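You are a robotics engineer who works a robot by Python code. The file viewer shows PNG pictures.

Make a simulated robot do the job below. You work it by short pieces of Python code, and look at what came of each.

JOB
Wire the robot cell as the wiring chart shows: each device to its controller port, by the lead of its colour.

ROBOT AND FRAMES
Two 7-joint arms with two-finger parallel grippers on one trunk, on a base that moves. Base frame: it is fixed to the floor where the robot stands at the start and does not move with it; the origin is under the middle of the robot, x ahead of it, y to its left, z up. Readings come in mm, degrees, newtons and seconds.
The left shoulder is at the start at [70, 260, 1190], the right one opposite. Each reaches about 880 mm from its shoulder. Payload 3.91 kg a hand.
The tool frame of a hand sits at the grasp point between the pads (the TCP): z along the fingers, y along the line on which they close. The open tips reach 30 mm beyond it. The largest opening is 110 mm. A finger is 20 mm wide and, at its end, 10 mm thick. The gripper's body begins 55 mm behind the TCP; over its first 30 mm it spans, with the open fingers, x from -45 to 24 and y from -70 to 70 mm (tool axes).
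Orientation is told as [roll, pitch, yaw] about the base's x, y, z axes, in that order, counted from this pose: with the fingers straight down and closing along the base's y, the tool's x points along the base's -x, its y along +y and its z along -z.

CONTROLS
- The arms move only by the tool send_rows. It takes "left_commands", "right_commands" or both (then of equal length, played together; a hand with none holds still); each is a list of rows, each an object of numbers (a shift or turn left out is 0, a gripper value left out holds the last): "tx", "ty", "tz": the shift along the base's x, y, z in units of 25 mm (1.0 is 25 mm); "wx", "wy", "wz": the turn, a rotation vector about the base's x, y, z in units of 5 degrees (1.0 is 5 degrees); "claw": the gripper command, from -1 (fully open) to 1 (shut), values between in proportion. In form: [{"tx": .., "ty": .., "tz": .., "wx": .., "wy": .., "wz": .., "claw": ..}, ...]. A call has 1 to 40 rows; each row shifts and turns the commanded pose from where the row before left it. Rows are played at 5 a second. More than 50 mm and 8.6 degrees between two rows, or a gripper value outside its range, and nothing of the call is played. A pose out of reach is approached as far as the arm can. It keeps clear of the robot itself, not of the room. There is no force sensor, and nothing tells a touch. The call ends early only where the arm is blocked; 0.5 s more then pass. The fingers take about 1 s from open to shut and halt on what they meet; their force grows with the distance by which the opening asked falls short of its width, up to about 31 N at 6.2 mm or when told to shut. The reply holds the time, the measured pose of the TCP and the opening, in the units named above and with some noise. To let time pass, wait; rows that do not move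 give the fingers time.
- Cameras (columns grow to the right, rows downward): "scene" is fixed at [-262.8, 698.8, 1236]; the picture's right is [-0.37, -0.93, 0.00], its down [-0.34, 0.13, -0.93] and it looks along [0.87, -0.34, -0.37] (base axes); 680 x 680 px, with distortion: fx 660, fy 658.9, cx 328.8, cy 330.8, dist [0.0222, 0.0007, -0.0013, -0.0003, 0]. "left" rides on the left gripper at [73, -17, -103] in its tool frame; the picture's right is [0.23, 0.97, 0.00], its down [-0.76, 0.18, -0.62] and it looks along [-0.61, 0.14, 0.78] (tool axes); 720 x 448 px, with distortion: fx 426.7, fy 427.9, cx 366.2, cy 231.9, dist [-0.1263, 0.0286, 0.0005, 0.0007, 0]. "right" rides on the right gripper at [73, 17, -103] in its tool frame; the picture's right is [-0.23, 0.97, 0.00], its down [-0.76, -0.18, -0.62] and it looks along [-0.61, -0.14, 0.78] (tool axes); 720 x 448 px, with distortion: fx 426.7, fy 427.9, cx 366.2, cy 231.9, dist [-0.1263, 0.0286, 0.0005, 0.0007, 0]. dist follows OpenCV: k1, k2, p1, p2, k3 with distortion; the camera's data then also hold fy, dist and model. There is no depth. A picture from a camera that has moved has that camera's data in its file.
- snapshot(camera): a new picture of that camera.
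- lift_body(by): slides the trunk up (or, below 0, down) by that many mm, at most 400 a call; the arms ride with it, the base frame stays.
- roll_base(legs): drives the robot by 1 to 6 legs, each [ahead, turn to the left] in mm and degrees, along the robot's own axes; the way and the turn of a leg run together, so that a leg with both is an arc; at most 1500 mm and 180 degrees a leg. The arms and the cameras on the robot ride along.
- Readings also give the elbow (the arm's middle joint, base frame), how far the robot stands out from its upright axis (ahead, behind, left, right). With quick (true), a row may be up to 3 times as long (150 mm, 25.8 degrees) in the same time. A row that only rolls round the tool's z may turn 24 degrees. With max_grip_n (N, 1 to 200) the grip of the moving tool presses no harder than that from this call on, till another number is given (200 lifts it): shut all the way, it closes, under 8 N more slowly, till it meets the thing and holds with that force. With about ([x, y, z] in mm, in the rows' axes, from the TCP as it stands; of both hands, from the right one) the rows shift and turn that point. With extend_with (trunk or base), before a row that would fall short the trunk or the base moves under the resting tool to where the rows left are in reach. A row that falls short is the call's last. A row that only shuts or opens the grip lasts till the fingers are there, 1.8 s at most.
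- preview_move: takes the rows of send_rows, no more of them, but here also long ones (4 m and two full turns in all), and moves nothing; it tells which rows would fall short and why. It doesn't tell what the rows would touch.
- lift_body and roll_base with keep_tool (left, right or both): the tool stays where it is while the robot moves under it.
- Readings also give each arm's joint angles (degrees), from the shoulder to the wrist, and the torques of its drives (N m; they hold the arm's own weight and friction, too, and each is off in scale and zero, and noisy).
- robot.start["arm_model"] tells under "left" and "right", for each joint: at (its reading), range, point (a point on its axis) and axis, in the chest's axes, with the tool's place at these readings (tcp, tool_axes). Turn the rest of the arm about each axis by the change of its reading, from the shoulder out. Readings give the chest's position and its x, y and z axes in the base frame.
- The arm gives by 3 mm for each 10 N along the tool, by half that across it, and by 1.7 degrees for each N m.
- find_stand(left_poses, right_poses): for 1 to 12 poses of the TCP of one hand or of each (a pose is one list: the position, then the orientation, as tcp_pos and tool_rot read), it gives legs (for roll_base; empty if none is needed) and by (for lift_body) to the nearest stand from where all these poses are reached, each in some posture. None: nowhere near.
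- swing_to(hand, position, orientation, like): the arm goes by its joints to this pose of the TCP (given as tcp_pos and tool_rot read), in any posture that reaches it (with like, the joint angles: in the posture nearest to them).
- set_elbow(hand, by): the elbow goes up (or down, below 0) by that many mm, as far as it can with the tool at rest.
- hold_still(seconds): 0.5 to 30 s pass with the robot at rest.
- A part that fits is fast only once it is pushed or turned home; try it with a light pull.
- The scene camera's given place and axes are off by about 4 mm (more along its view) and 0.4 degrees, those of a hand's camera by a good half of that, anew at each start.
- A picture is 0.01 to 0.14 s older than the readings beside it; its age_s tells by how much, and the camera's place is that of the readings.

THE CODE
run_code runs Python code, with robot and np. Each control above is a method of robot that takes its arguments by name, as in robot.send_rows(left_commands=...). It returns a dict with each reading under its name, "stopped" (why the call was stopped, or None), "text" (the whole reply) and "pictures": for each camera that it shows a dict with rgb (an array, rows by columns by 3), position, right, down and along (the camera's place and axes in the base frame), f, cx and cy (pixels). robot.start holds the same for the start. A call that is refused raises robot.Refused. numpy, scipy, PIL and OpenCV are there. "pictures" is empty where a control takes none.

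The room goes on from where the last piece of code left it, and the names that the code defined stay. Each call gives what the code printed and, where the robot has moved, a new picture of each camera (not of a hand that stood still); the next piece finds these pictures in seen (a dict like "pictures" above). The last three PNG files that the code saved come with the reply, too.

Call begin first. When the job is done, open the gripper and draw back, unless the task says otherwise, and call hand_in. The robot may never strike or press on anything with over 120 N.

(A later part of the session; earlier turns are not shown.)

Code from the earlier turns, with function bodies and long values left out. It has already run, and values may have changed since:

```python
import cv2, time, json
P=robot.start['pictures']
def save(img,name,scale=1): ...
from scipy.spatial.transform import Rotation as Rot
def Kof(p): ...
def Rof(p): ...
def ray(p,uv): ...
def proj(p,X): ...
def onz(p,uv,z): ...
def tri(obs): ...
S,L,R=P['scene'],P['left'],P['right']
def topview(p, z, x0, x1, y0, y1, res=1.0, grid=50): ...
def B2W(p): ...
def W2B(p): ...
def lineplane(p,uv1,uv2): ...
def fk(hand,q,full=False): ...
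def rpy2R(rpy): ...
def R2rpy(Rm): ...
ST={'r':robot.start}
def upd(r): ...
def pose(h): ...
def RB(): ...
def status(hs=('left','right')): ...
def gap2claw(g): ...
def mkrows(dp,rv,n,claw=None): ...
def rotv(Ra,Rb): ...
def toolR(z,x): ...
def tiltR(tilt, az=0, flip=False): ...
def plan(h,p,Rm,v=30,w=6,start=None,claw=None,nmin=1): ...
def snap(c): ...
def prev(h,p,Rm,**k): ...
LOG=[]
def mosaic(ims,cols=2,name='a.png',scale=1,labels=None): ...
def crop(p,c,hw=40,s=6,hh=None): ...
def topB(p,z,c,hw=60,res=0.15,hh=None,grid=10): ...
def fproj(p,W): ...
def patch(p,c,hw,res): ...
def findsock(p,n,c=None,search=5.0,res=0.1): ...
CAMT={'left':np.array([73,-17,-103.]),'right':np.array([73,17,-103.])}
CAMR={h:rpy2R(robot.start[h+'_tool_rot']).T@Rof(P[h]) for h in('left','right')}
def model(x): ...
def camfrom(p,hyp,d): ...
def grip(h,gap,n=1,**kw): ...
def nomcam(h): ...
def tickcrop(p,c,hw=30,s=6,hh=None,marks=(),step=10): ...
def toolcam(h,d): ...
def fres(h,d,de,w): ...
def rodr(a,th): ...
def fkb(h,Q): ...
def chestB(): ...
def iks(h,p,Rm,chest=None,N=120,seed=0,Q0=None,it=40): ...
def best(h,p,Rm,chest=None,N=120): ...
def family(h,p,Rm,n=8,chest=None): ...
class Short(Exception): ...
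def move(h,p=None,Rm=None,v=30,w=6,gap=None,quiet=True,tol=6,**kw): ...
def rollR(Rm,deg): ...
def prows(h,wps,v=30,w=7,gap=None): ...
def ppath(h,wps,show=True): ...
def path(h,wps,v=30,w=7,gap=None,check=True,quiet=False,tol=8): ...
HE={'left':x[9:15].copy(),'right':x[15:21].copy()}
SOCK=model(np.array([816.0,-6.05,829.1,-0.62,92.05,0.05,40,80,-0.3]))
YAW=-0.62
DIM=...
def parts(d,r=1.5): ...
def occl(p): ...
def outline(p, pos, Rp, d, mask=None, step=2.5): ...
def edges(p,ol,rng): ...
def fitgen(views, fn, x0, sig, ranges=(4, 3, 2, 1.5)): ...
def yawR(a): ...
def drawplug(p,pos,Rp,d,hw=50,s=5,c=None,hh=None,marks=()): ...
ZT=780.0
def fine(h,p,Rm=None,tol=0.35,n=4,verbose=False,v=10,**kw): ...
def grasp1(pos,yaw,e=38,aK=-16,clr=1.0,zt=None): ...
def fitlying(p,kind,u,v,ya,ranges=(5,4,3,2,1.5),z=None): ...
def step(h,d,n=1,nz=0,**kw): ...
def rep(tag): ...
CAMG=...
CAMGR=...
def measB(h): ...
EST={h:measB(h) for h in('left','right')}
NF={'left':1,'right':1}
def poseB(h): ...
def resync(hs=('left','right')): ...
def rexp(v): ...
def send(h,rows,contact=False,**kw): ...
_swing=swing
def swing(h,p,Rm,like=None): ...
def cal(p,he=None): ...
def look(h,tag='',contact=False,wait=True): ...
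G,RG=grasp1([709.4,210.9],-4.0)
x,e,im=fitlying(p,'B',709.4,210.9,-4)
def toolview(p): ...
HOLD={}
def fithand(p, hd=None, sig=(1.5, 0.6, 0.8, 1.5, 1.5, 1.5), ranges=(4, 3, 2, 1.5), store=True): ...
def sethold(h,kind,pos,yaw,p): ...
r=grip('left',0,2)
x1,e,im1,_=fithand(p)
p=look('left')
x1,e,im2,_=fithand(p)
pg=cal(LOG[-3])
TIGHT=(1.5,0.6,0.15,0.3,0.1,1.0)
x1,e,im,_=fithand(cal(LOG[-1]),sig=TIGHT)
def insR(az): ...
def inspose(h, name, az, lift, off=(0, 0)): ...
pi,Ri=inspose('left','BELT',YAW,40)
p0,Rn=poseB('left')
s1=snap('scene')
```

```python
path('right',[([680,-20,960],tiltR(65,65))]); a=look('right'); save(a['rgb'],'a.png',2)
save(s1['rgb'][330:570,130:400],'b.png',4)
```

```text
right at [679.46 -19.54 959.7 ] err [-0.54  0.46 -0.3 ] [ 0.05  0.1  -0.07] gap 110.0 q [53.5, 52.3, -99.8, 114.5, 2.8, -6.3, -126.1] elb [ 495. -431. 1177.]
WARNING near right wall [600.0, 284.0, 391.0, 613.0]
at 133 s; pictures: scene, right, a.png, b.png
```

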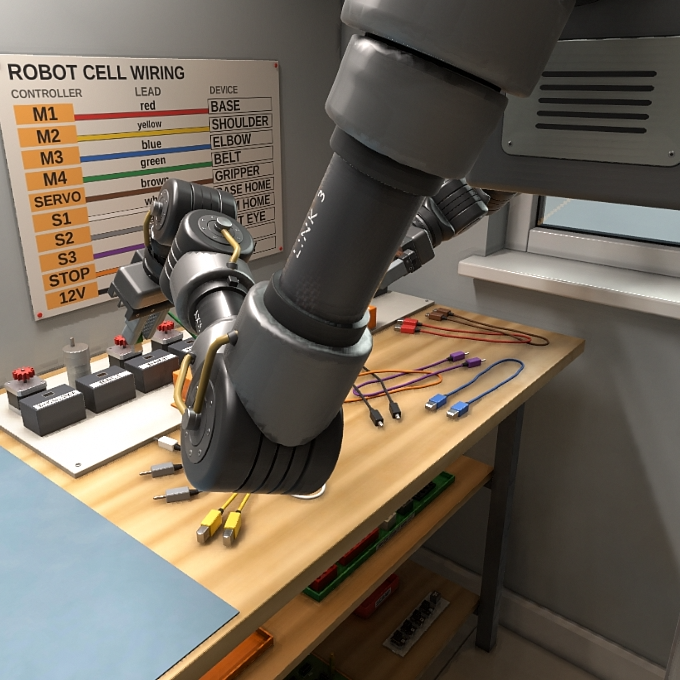

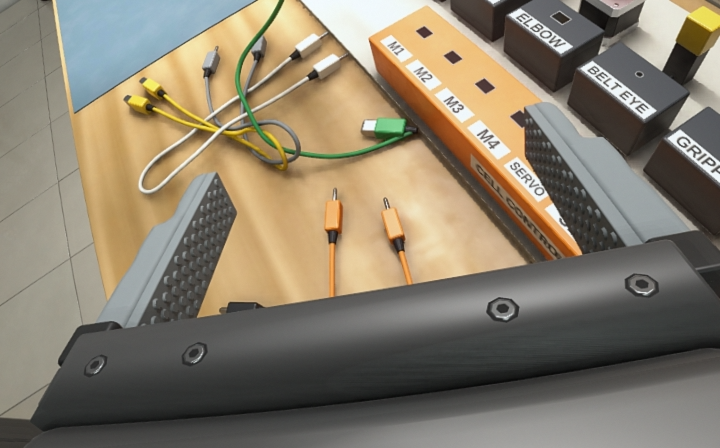

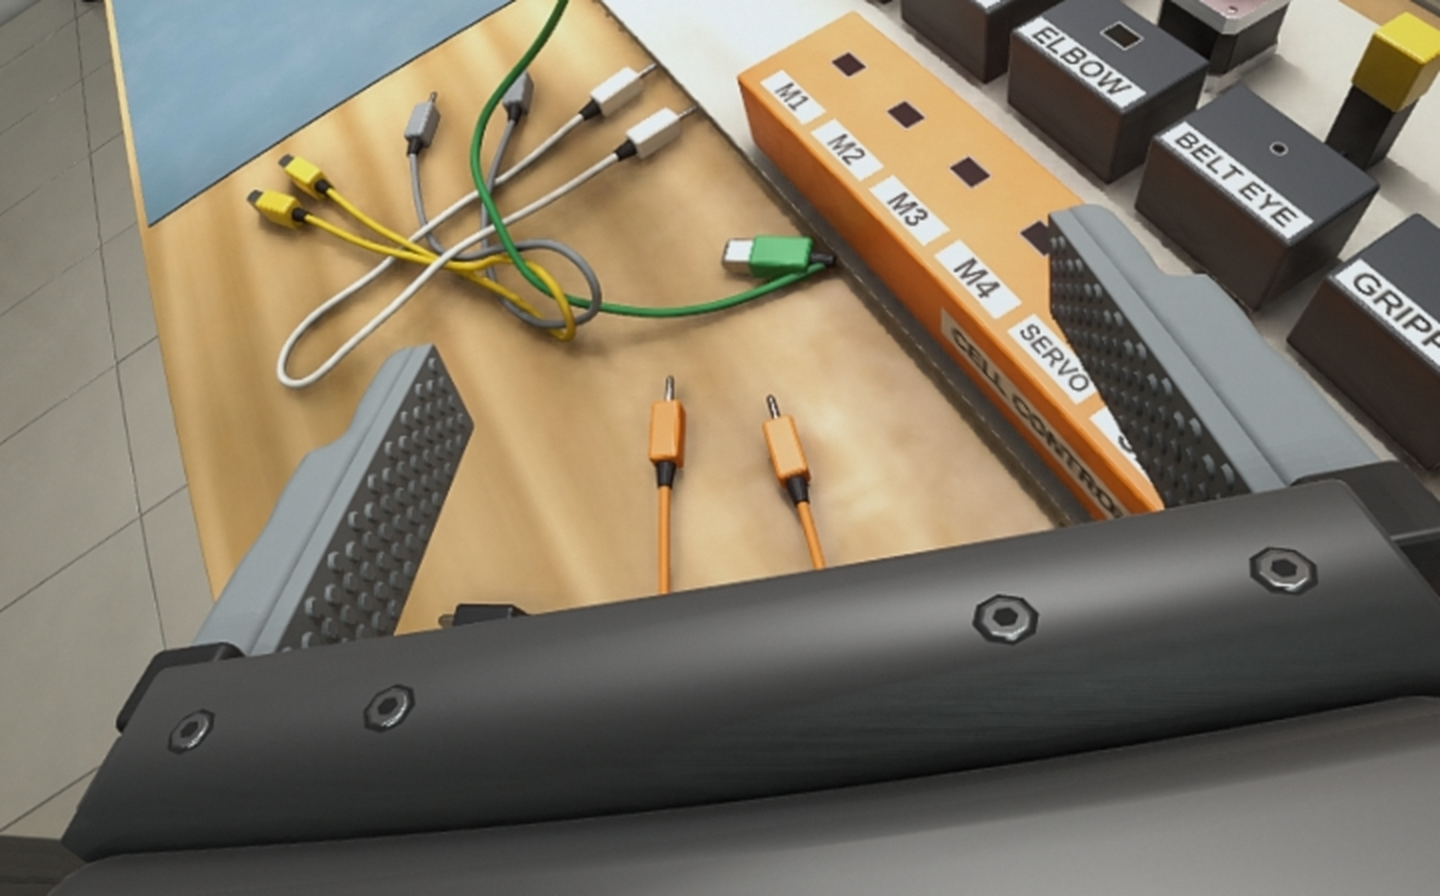

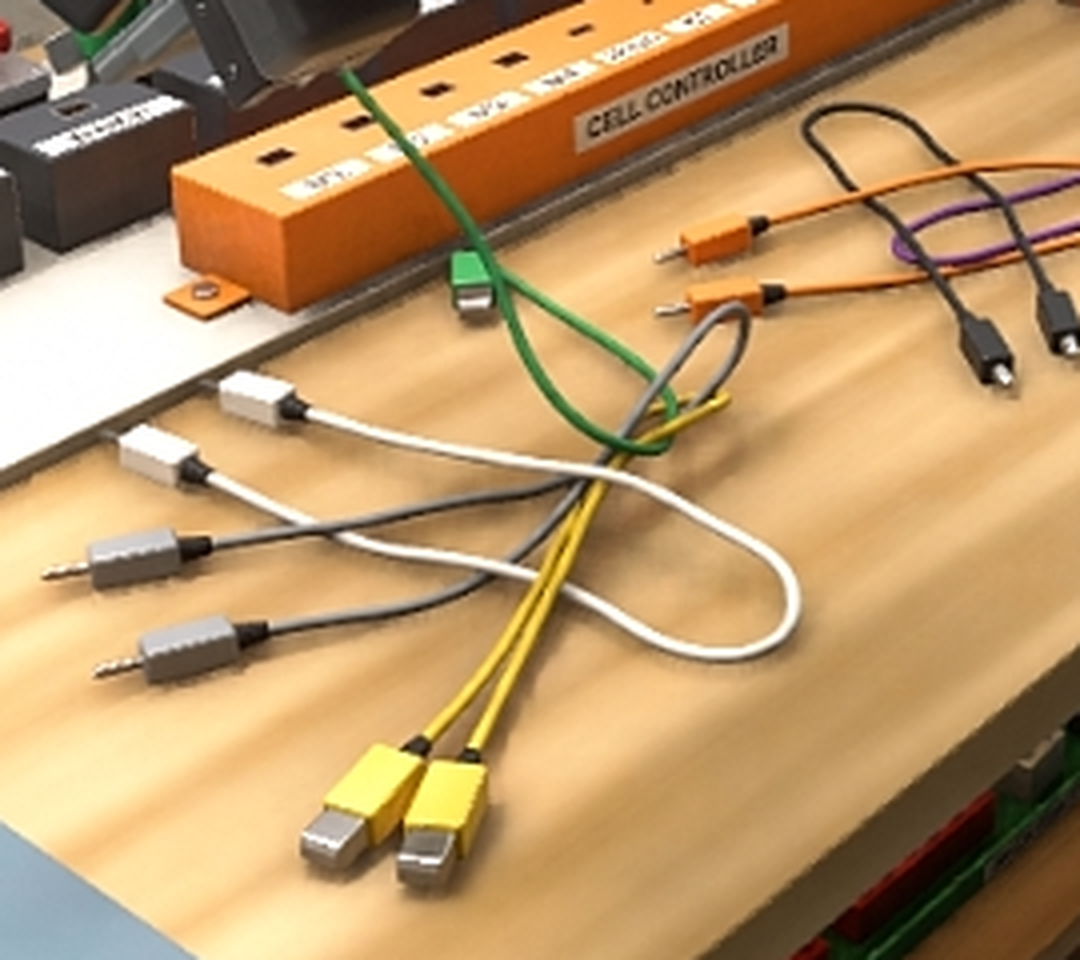

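```python
for uv in [(486,255),(505,249),(530,251),(680,283),(458,262),(470,256)]: print(uv,W2B(onz(S,uv,892)))
r=upd(robot.set_elbow(hand='right',by=-110)); status(['right']); print(measB('right')[0]-EST['right'][0])
a=look('right')
save(crop(a,(265,135),110,6,75),'a.png')
save(P['scene']['rgb'][440:530,190:400],'b.png',6)
```

```text
(486, 255) [ 683.83 -466.87  892.  ]
(505, 249) [ 675.16 -535.6   892.  ]
(530, 251) [ 628.01 -552.07  892.  ]
(680, 283) [ 335.68 -502.29  892.  ]
(458, 262) [ 702.06 -384.97  892.  ]
(470, 256) [ 705.22 -439.86  892.  ]
right B [679.46 -19.54 959.7 ] z [ 0.38  0.82 -0.42] x [0.18 0.38 0.91] gap 110.0 q [19.2, 44.9, -44.5, 113.9, -32.1, -8.2, -135.8] elb [ 407.42 -399.86 1073.5 ]
t 134.7 base [225.49 111.41] 29.1 chest z 1334.0 out [600.0, 284.0, 391.0, 594.0]
[-0.38  0.13 -0.7 ]
at 135 s; pictures: scene, a.png, b.png
```

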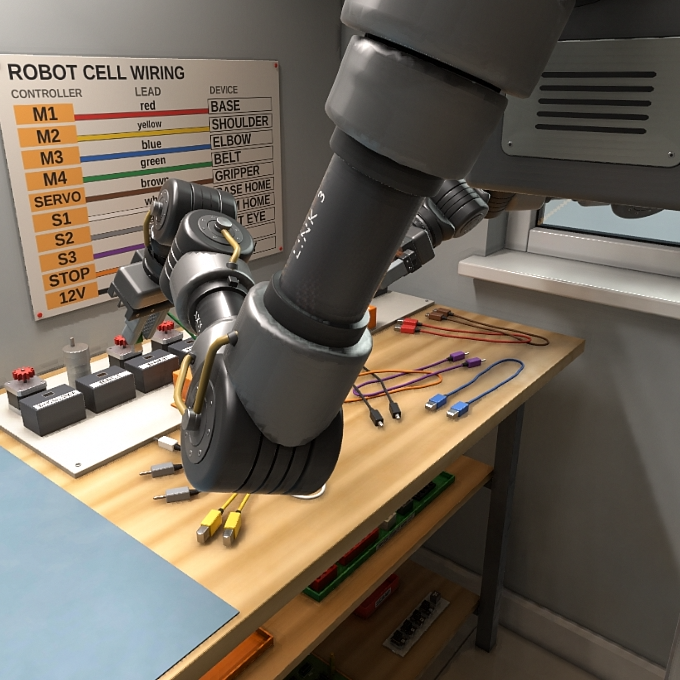

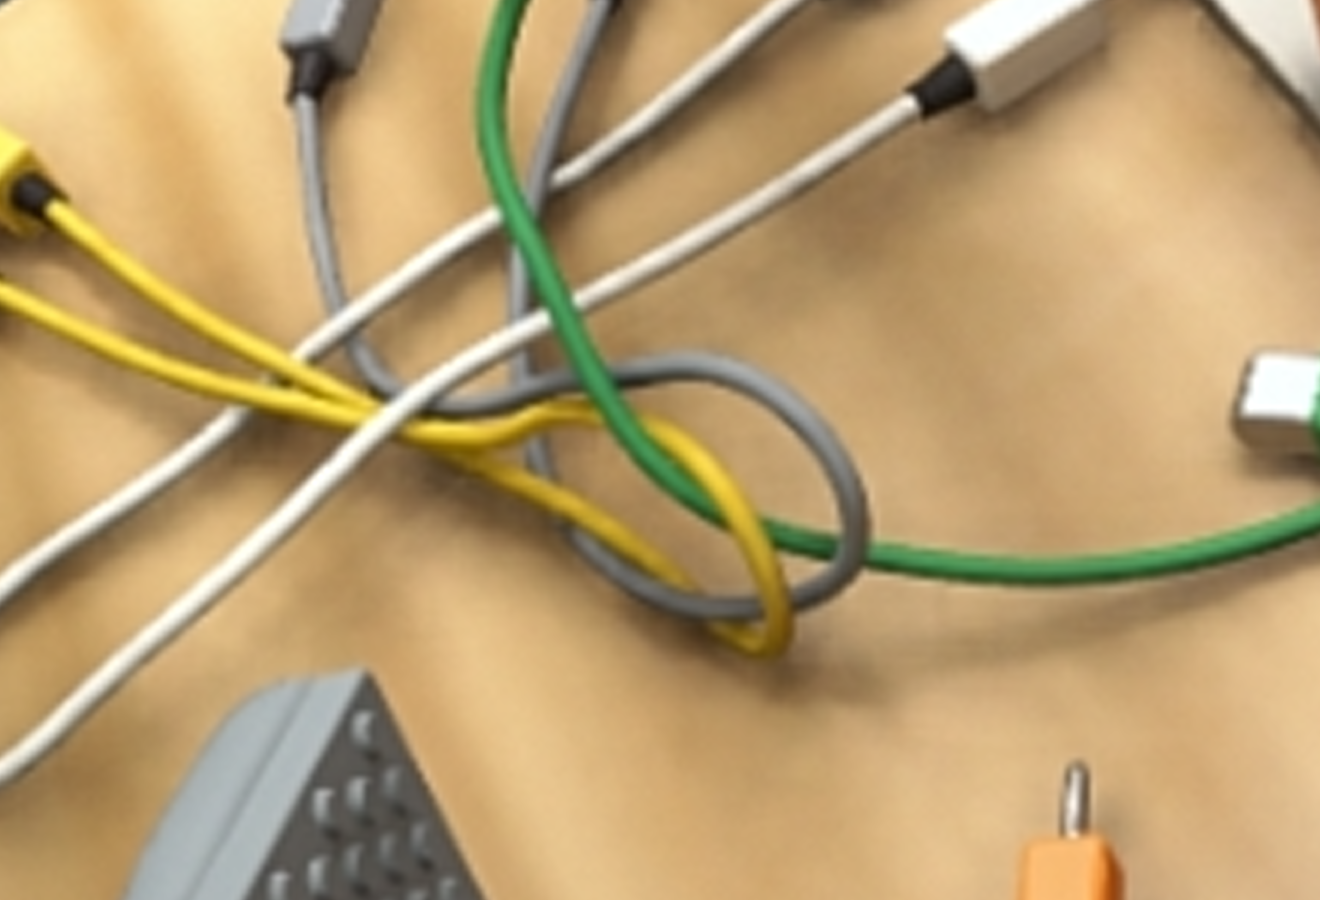

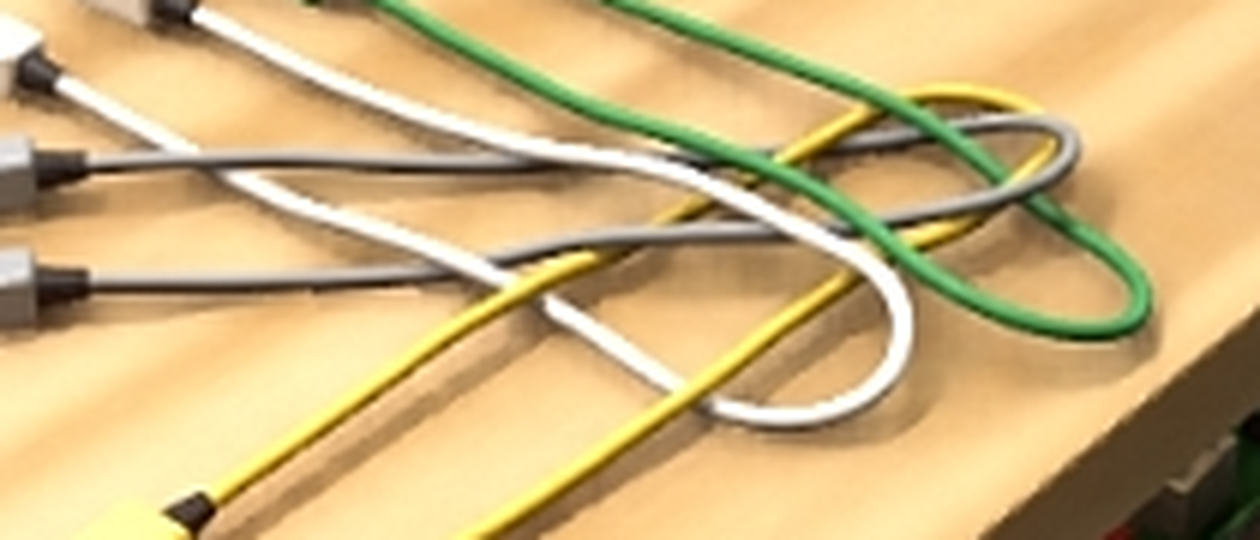

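```python
ims=[]
for q in ([760,230,1020],[740,210,1100],[740,200,1170]):
    path('left',[(q,None)],v=15); ims.append(look('right')['rgb'])
ims.append(snap('scene')['rgb'][150:598])
mosaic(ims,2,'a.png')
```

```text
left at [ 760.21  230.08 1019.86] err [ 0.21  0.08 -0.14] [ 0.   -0.01  0.04] gap 14.8 q [22.9, 10.7, -36.1, 118.5, -1.0, -100.2, 38.4] elb [468. 421. 997.]
WARNING near right wall [561.0, 284.0, 384.0, 594.0]
3 left hand would fall short: row 3 (row 3: joint 6 at its end (1 is at the shoulder); short by 5.0 mm and 0.0 degrees; another posture of the arm reaches the last pose; with extend_with the robot looks for a place from which the rows are in reach)
Traceback (most recent call last):
  File "code36", line 4, in <module>
    path('left',[(q,None)],v=15); ims.append(look('right')['rgb'])
    ~~~~^^^^^^^^^^^^^^^^^^^^^^^^
  File "code24", line 20, in path
    ppath(h,wps); raise Short('preview')
                  ^^^^^^^^^^^^^^^^^^^^^^
Short: preview
at 138 s; pictures: scene, left
```

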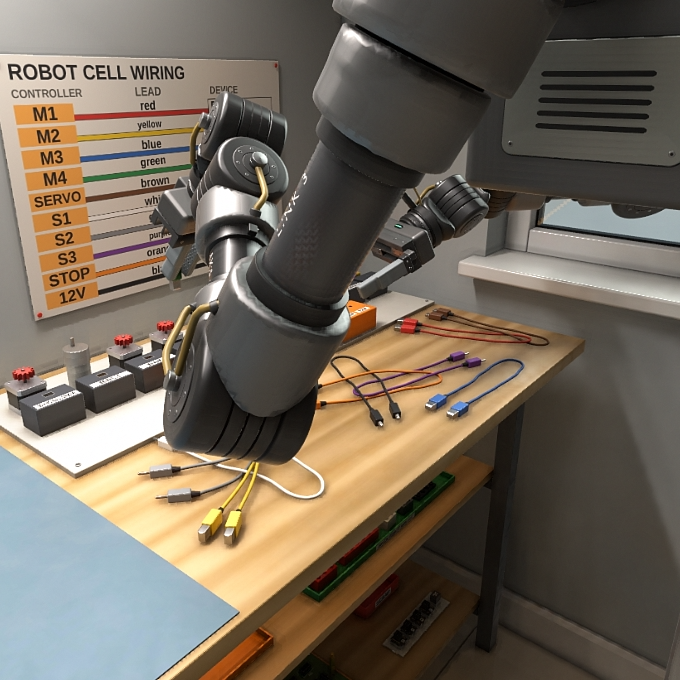

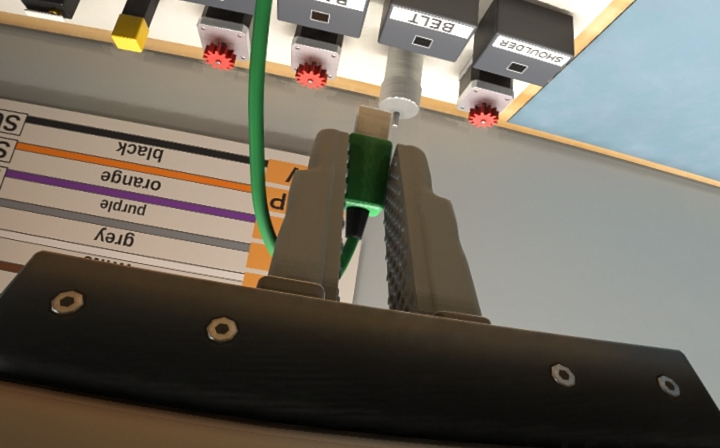

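```python
def wallwarn(r):
    pass
ims=[look('right')['rgb']]
for q,t in (([750,210,1100],55),([750,200,1170],65)):
    path('left',[(q,tiltR(t,0,True))],v=15); ims.append(look('right')['rgb'])
ims.append(snap('scene')['rgb'][150:598])
mosaic(ims,2,'a.png')
```

```text
left at [ 750.28  209.96 1099.96] err [ 0.28 -0.04 -0.04] [ 0.02  0.06 -0.05] gap 14.8 q [37.1, 19.3, -52.7, 128.5, -12.8, -103.1, 67.5] elb [ 533.  473. 1055.]
WARNING near right wall [554.0, 284.0, 438.0, 594.0]
left at [ 750.04  200.03 1169.88] err [ 0.04  0.03 -0.12] [0.01 0.04 0.02] gap 14.8 q [46.6, 18.8, -56.7, 132.7, -17.5, -108.3, 75.2] elb [ 574.  467. 1094.]
WARNING near right wall [555.0, 284.0, 436.0, 594.0]
at 144 s; pictures: scene, left, a.png
```

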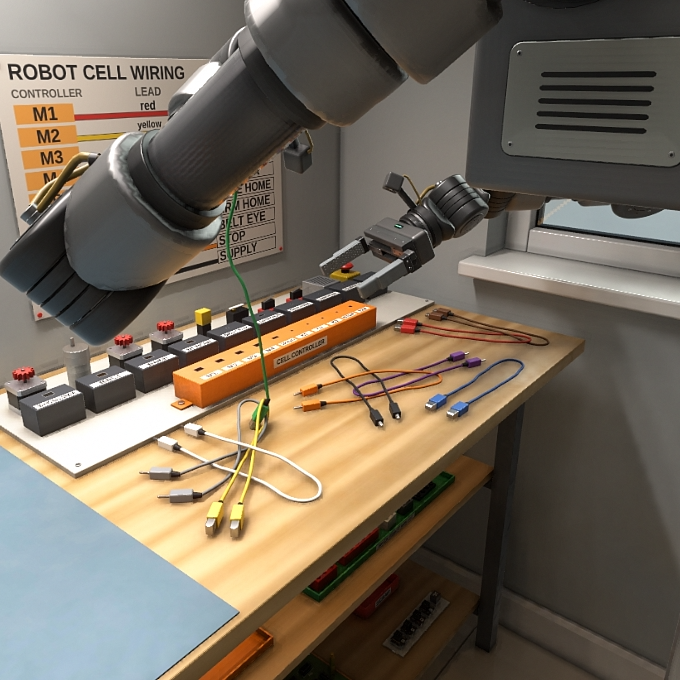

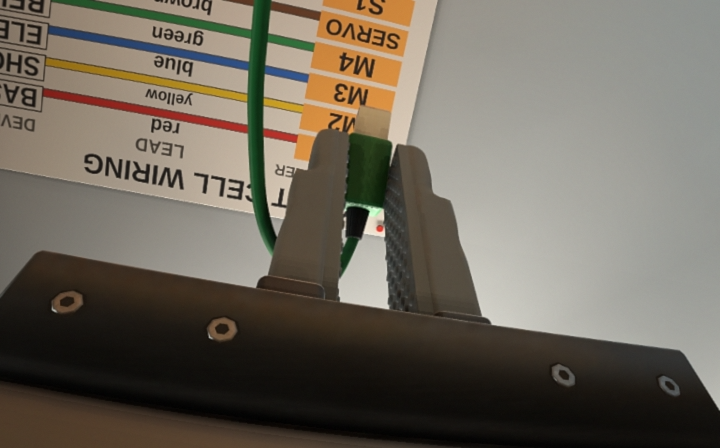

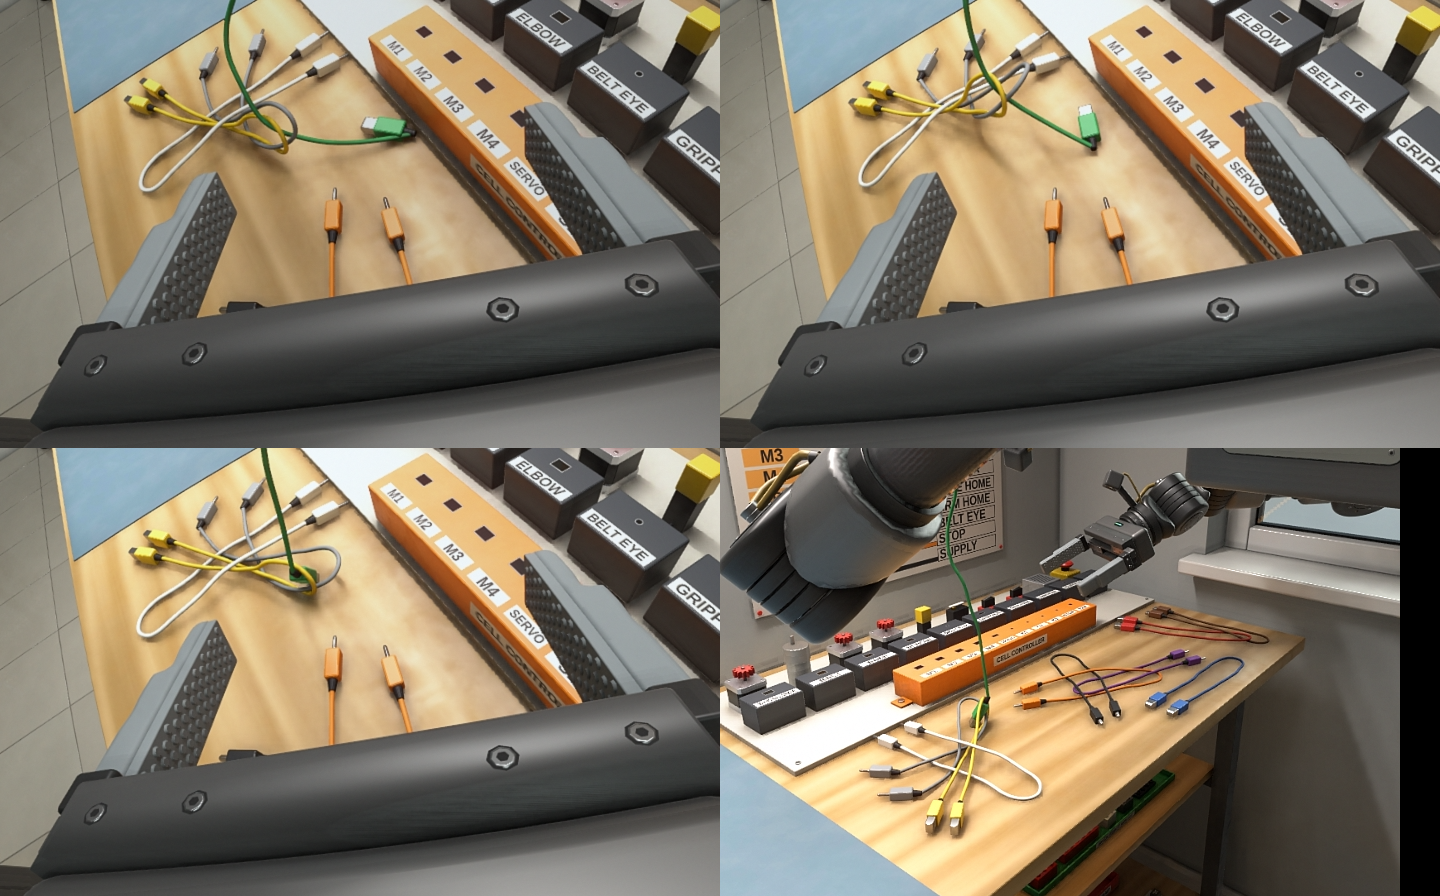

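```python
ims=[]
for q,t in (([765,200,1210],70),([770,200,1250],75)):
    path('left',[(q,tiltR(t,0,True))],v=10); ims.append(look('right')['rgb']); ims.append(cv2.resize(snap('scene')['rgb'][300:560,100:420],None,fx=1.72,fy=1.72))
mosaic(ims,2,'a.png')
```

```text
left at [ 765.13  199.84 1209.9 ] err [ 0.13 -0.16 -0.1 ] [-0.    0.02  0.  ] gap 14.8 q [51.0, 18.3, -55.4, 132.2, -19.2, -107.9, 75.6] elb [ 595.  464. 1117.]
WARNING near right wall [570.0, 284.0, 433.0, 594.0]
left at [ 770.07  199.91 1250.08] err [ 0.07 -0.09  0.08] [-0.01 -0.02  0.  ] gap 14.8 q [55.0, 18.0, -54.6, 133.1, -21.2, -108.4, 76.6] elb [ 612.  461. 1140.]
WARNING near right wall [575.0, 284.0, 432.0, 594.0]
at 153 s; pictures: scene, left, a.png
```

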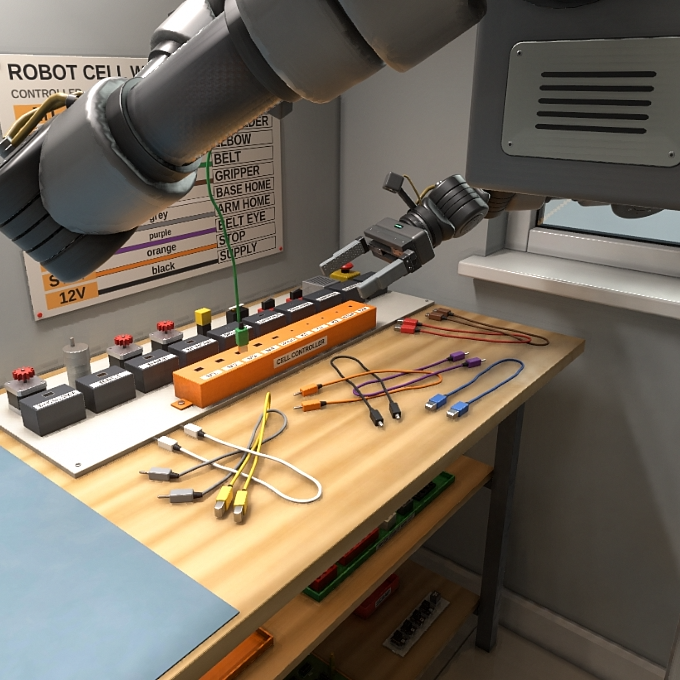

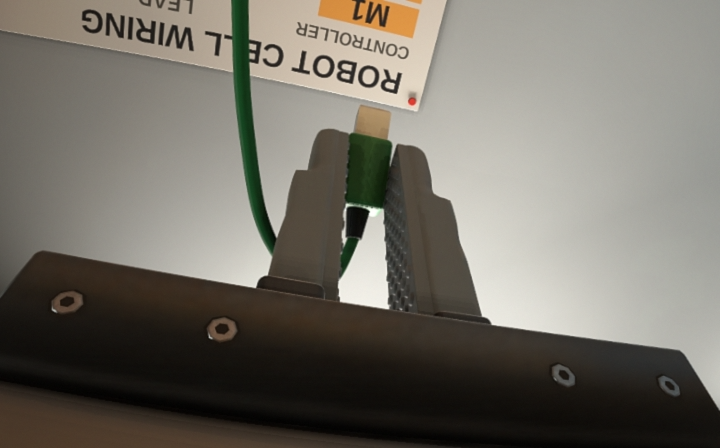

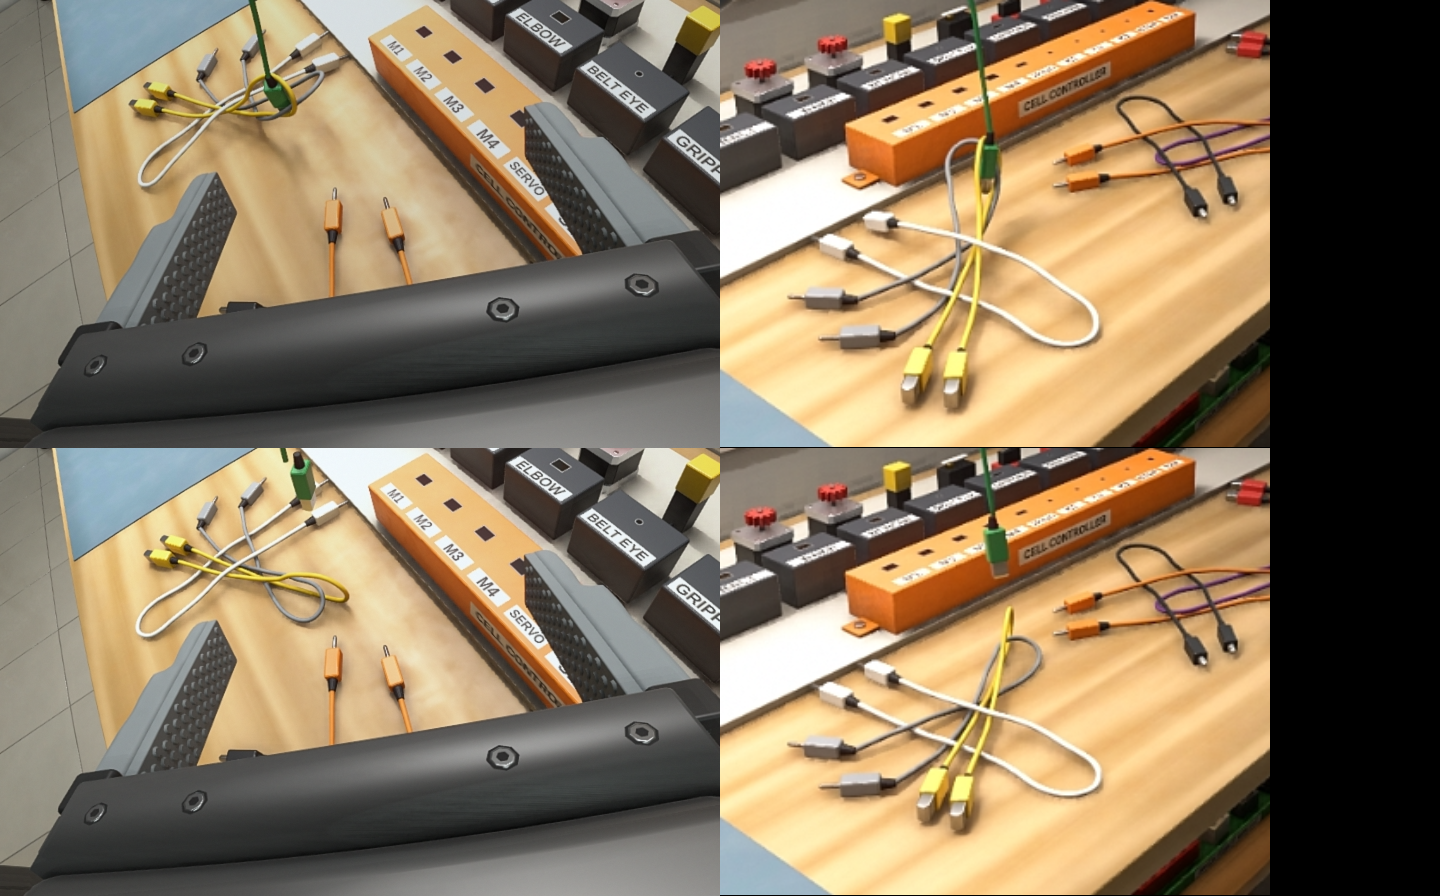

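```python
def colmask(rgb,col):
    hsv=cv2.cvtColor(rgb,cv2.COLOR_RGB2HSV); H,Sa,V=[hsv[...,i].astype(int) for i in range(3)]
    return {'green':(H>50)&(H<85)&(Sa>80)&(V>25),'blue':(H>100)&(H<118)&(Sa>110)&(V>40),'purple':(H>125)&(H<155)&(Sa>80),
            'red':((H<5)|(H>172))&(Sa>130)&(V>50),'yellow':(H>23)&(H<34)&(Sa>140)}[col]
a=look('right'); s=snap('scene')
print(tri([(s,(243,351)),(a,(306,60))])); X=W2B(tri([(s,(243,351)),(a,(306,60))])[0]); print(X,poseB('left')[0],X-poseB('left')[0])
path('left',[([850,335,1240],tiltR(72,0,True))],v=10)
upd(robot.hold_still(seconds=2))
save(a['rgb'][0:150,200:420],'a.png',3)
```

```text
(array([545.47, 499.25, 876.94]), [array([4.6, 3.7]), array([  2.8, -11.5])])
[720.59 165.92 876.94] [ 770.07  199.91 1250.08] [ -49.47  -33.99 -373.14]
left at [ 850.22  334.87 1240.06] err [ 0.22 -0.13  0.06] [ 0.01 -0.02  0.06] gap 14.8 q [35.6, 17.4, -21.4, 125.4, 2.7, -85.6, 24.8] elb [ 531.  474. 1056.]
WARNING near right wall [655.0, 284.0, 433.0, 594.0]
at 163 s; pictures: scene, left, a.png
```

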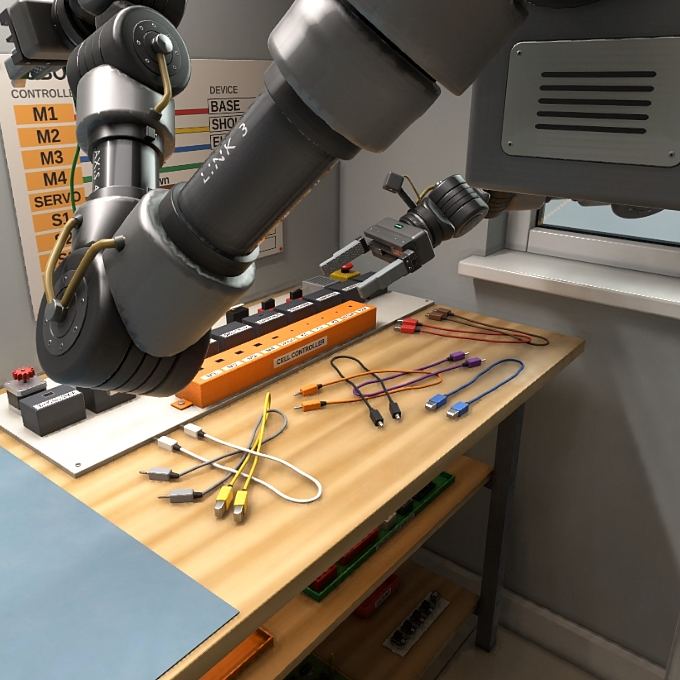

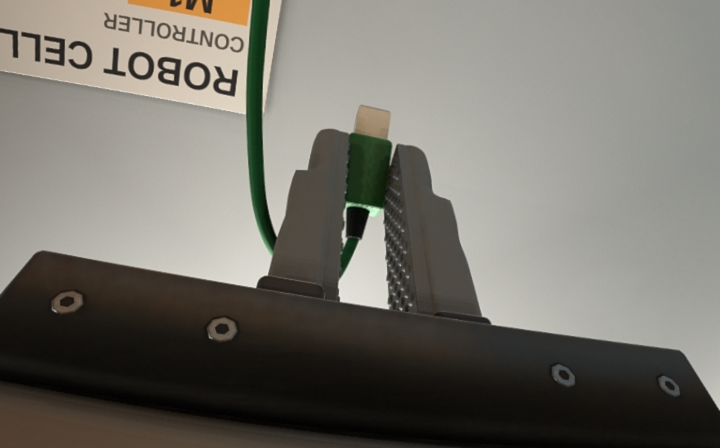

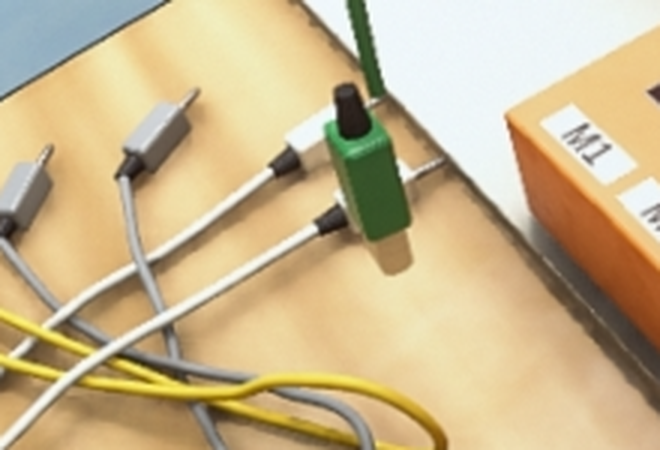

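```python
path('right',[([730,90,940],tiltR(78,50))]); print(ST['r']['stands out'])
ims=[]
path('left',[([860,335,1190],tiltR(70,0,True))],v=8)
for i in range(3): ims.append(look('right')['rgb'])
ims.append(snap('scene')['rgb'][150:598])
mosaic(ims,2,'a.png')
```

```text
right at [729.5   89.75 940.3 ] err [-0.5  -0.25  0.3 ] [-0.02  0.08  0.13] gap 110.0 q [12.8, 22.7, -45.0, 102.0, -11.4, -13.2, -153.7] elb [ 393. -277.  992.]
[655.0, 284.0, 433.0, 465.0]
left at [ 859.83  334.72 1189.98] err [-0.17 -0.28 -0.02] [-0.03 -0.06 -0.04] gap 14.8 q [31.6, 20.6, -24.9, 121.9, 4.0, -78.9, 28.1] elb [ 508.  491. 1043.]
at 173 s; pictures: scene, right, left, a.png
```

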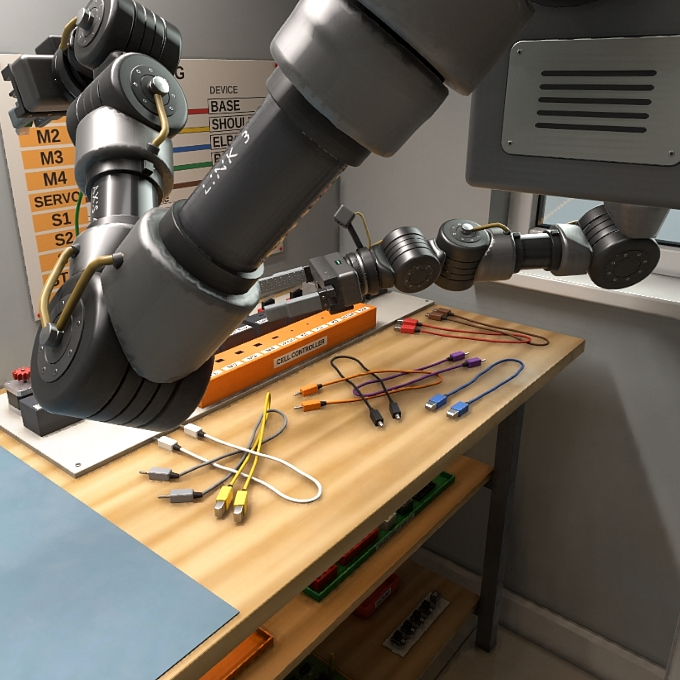

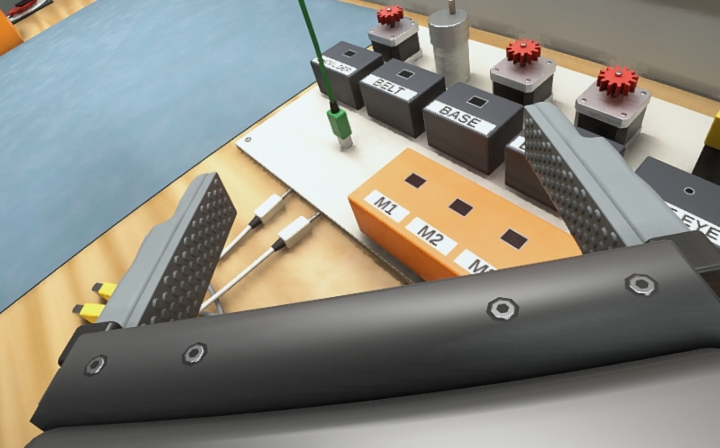

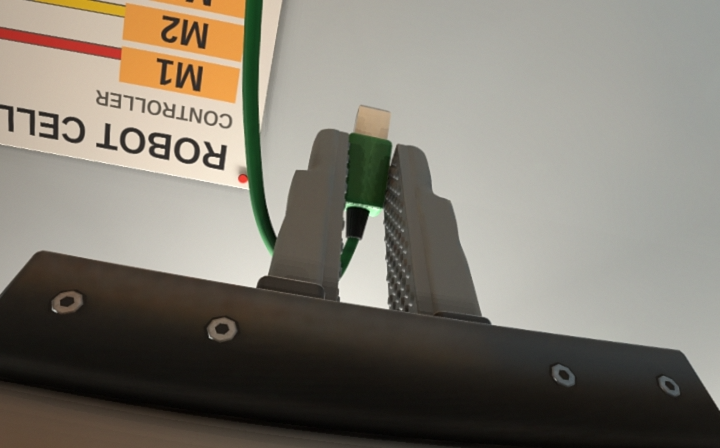

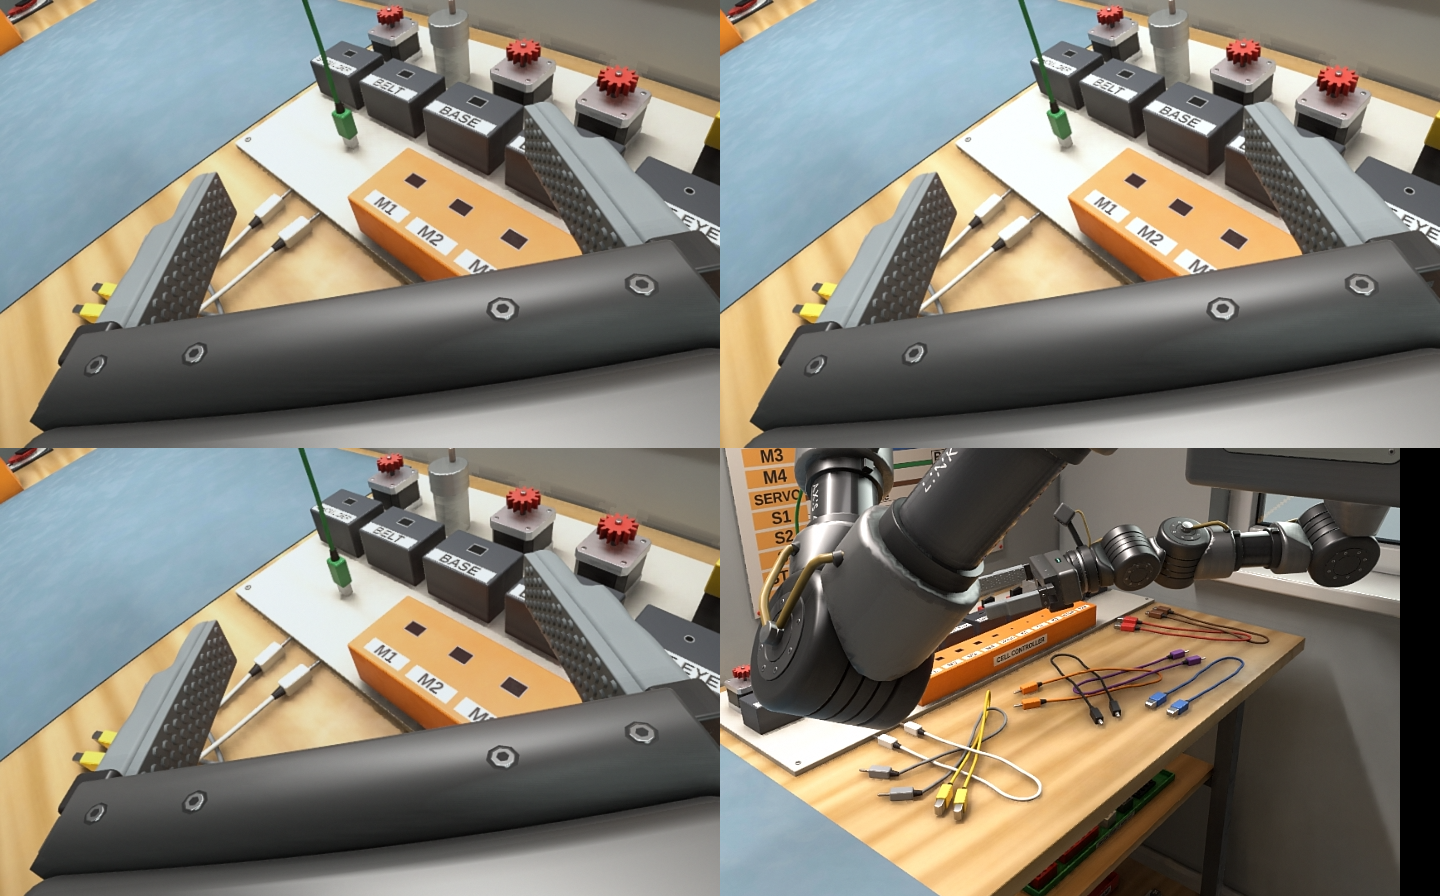

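```python
a=cal(LOG[-1]); print([W2B(onz(a,(347,149),z)) for z in(785,795,805)])
ims=[]
for q,t in (([860,335,1176],70),([790,335,1162],70),([730,335,1120],70),([700,335,1060],65)):
    path('left',[(q,tiltR(t,0,True))],v=10,quiet=True); ims.append(look('right')['rgb'])
mosaic(ims,2,'a.png')
```

```text
[array([839.23, 290.28, 785.  ]), array([833.14, 279.13, 795.  ]), array([827.05, 267.99, 805.  ])]
at 187 s; pictures: scene, left, a.png
```

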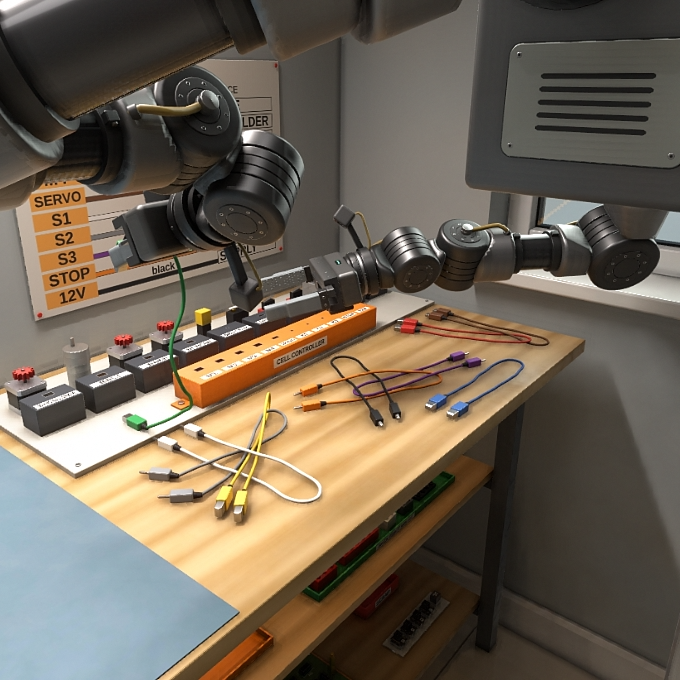

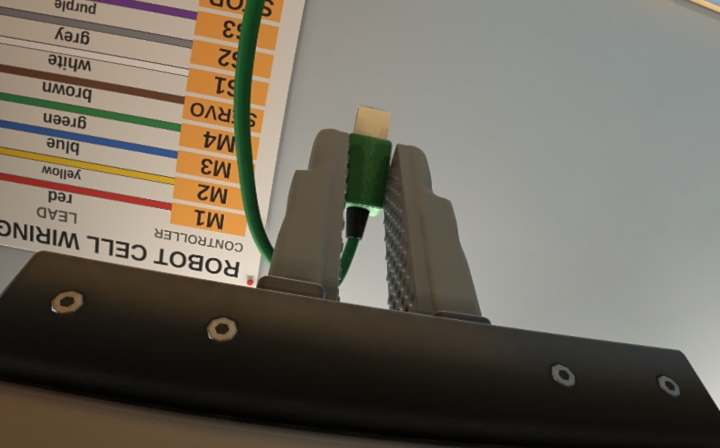

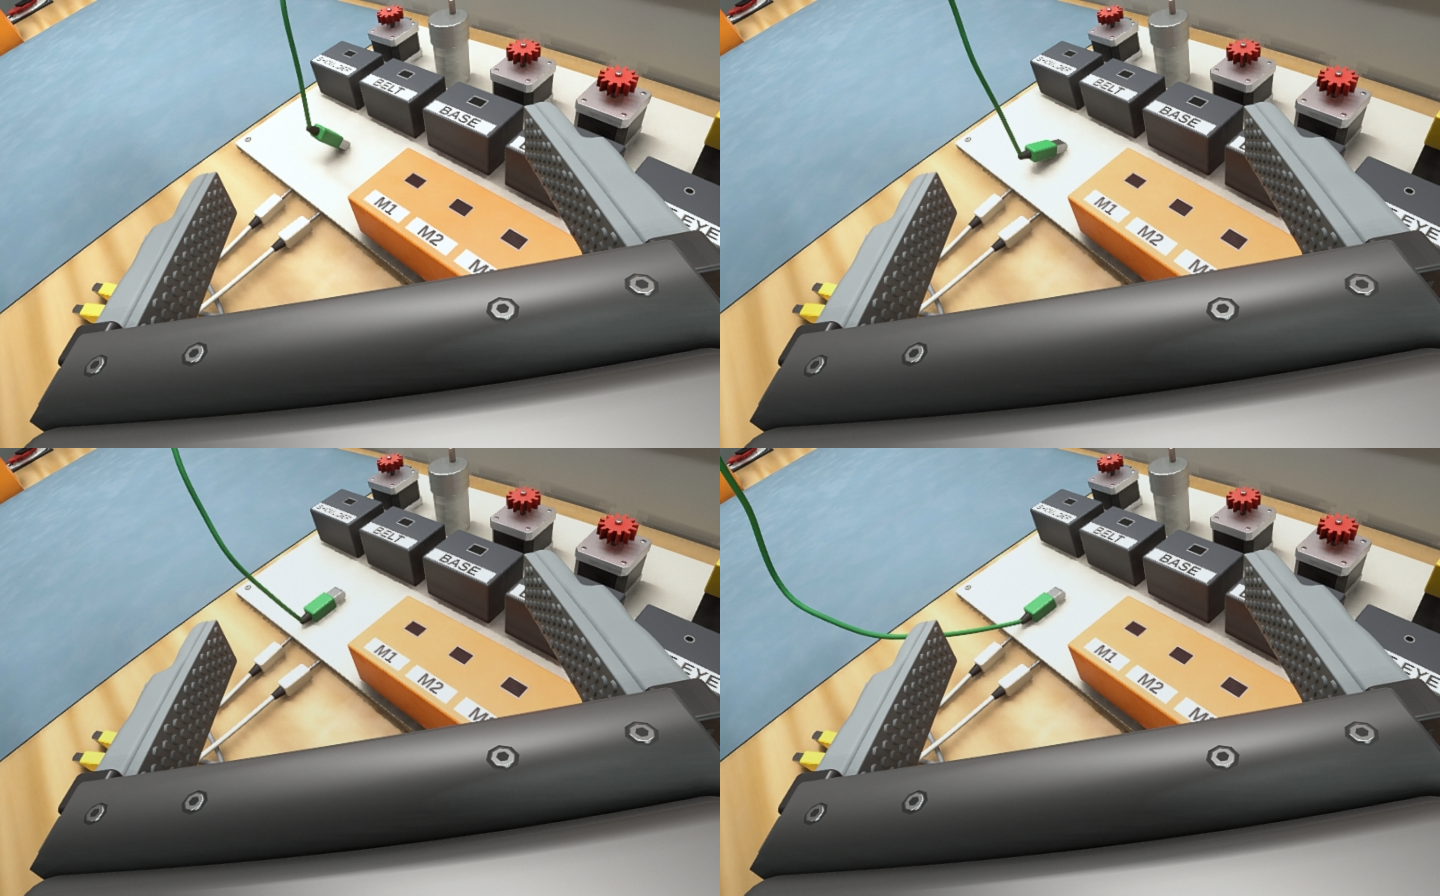

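```python
pi,Ri=inspose('left','BELT',YAW,40)
path('left',[([720,310,970],tiltR(48,0,True)),([800,285,935],Ri),(pi,Ri)],v=20)
move('left',inspose('left','BELT',YAW,12)[0],Ri,v=10)
def plugB(p,hd=None):
    hd=hd or HOLD[p['hand']]; return p['tB']+p['RtB']@hd['p'],p['RtB']@hd['R']
def check(h,name,p=None,search=4,refit=True,hw=60,s=5,hh=75):
    p=p or look(h)
    if refit:
        x1,e,_,_=fithand(p,sig=(0.5,0.2,0.05,0.1,0.05,0.3),ranges=(2,1.5),store=False)
    else: x1=None
    pos,Rp=plugB(p); tip=pos+Rp[:,0]*DIM[HOLD[h]['kind']]['tl']
    X,sc=findsock(p,name,search=search)
    foot=tip+Rp[:,0]*(tip[2]-X[2])/-Rp[2,0]
    print(f'{name} id{p["id"]} sock-model',(X-SOCK[name])[:2],round(sc,2),'tip-sock',tip-X,'axis',Rp[:2,0],'slip',None if x1 is None else x1[:2])
    c=np.round(fproj(p,B2W(pos+Rp[:,0]*5))[0])
    return tip-X,sc,drawplug(p,pos,Rp,DIM[HOLD[h]['kind']],hw=hw,s=s,hh=hh,c=c,marks=fproj(p,B2W([X,[tip[0],tip[1],X[2]]]))),p
d,sc,im,p=check('left','BELT')
o=look('right'); pos,Rp=plugB(p)
im2=drawplug(o,pos,Rp,DIM['B'],hw=37.5,s=8,hh=46,marks=fproj(o,B2W(SOCK['BELT'])))
mosaic([im,im2],2,'a.png')
```

```text
left at [889.56 273.59 914.46] err [ 0.17  0.   -0.02] [ 0.   -0.07  0.07] gap 14.8 q [31.1, 12.6, -31.2, 83.2, -20.8, -69.3, 52.2] elb [ 512.  436. 1028.]
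BELT id64 sock-model [-1.9 -0.6] 0.7 tip-sock [ 1.62  1.07 11.13] axis [0. 0.] slip [-0.18 -0.1 ]
at 193 s; pictures: scene, left, a.png
```

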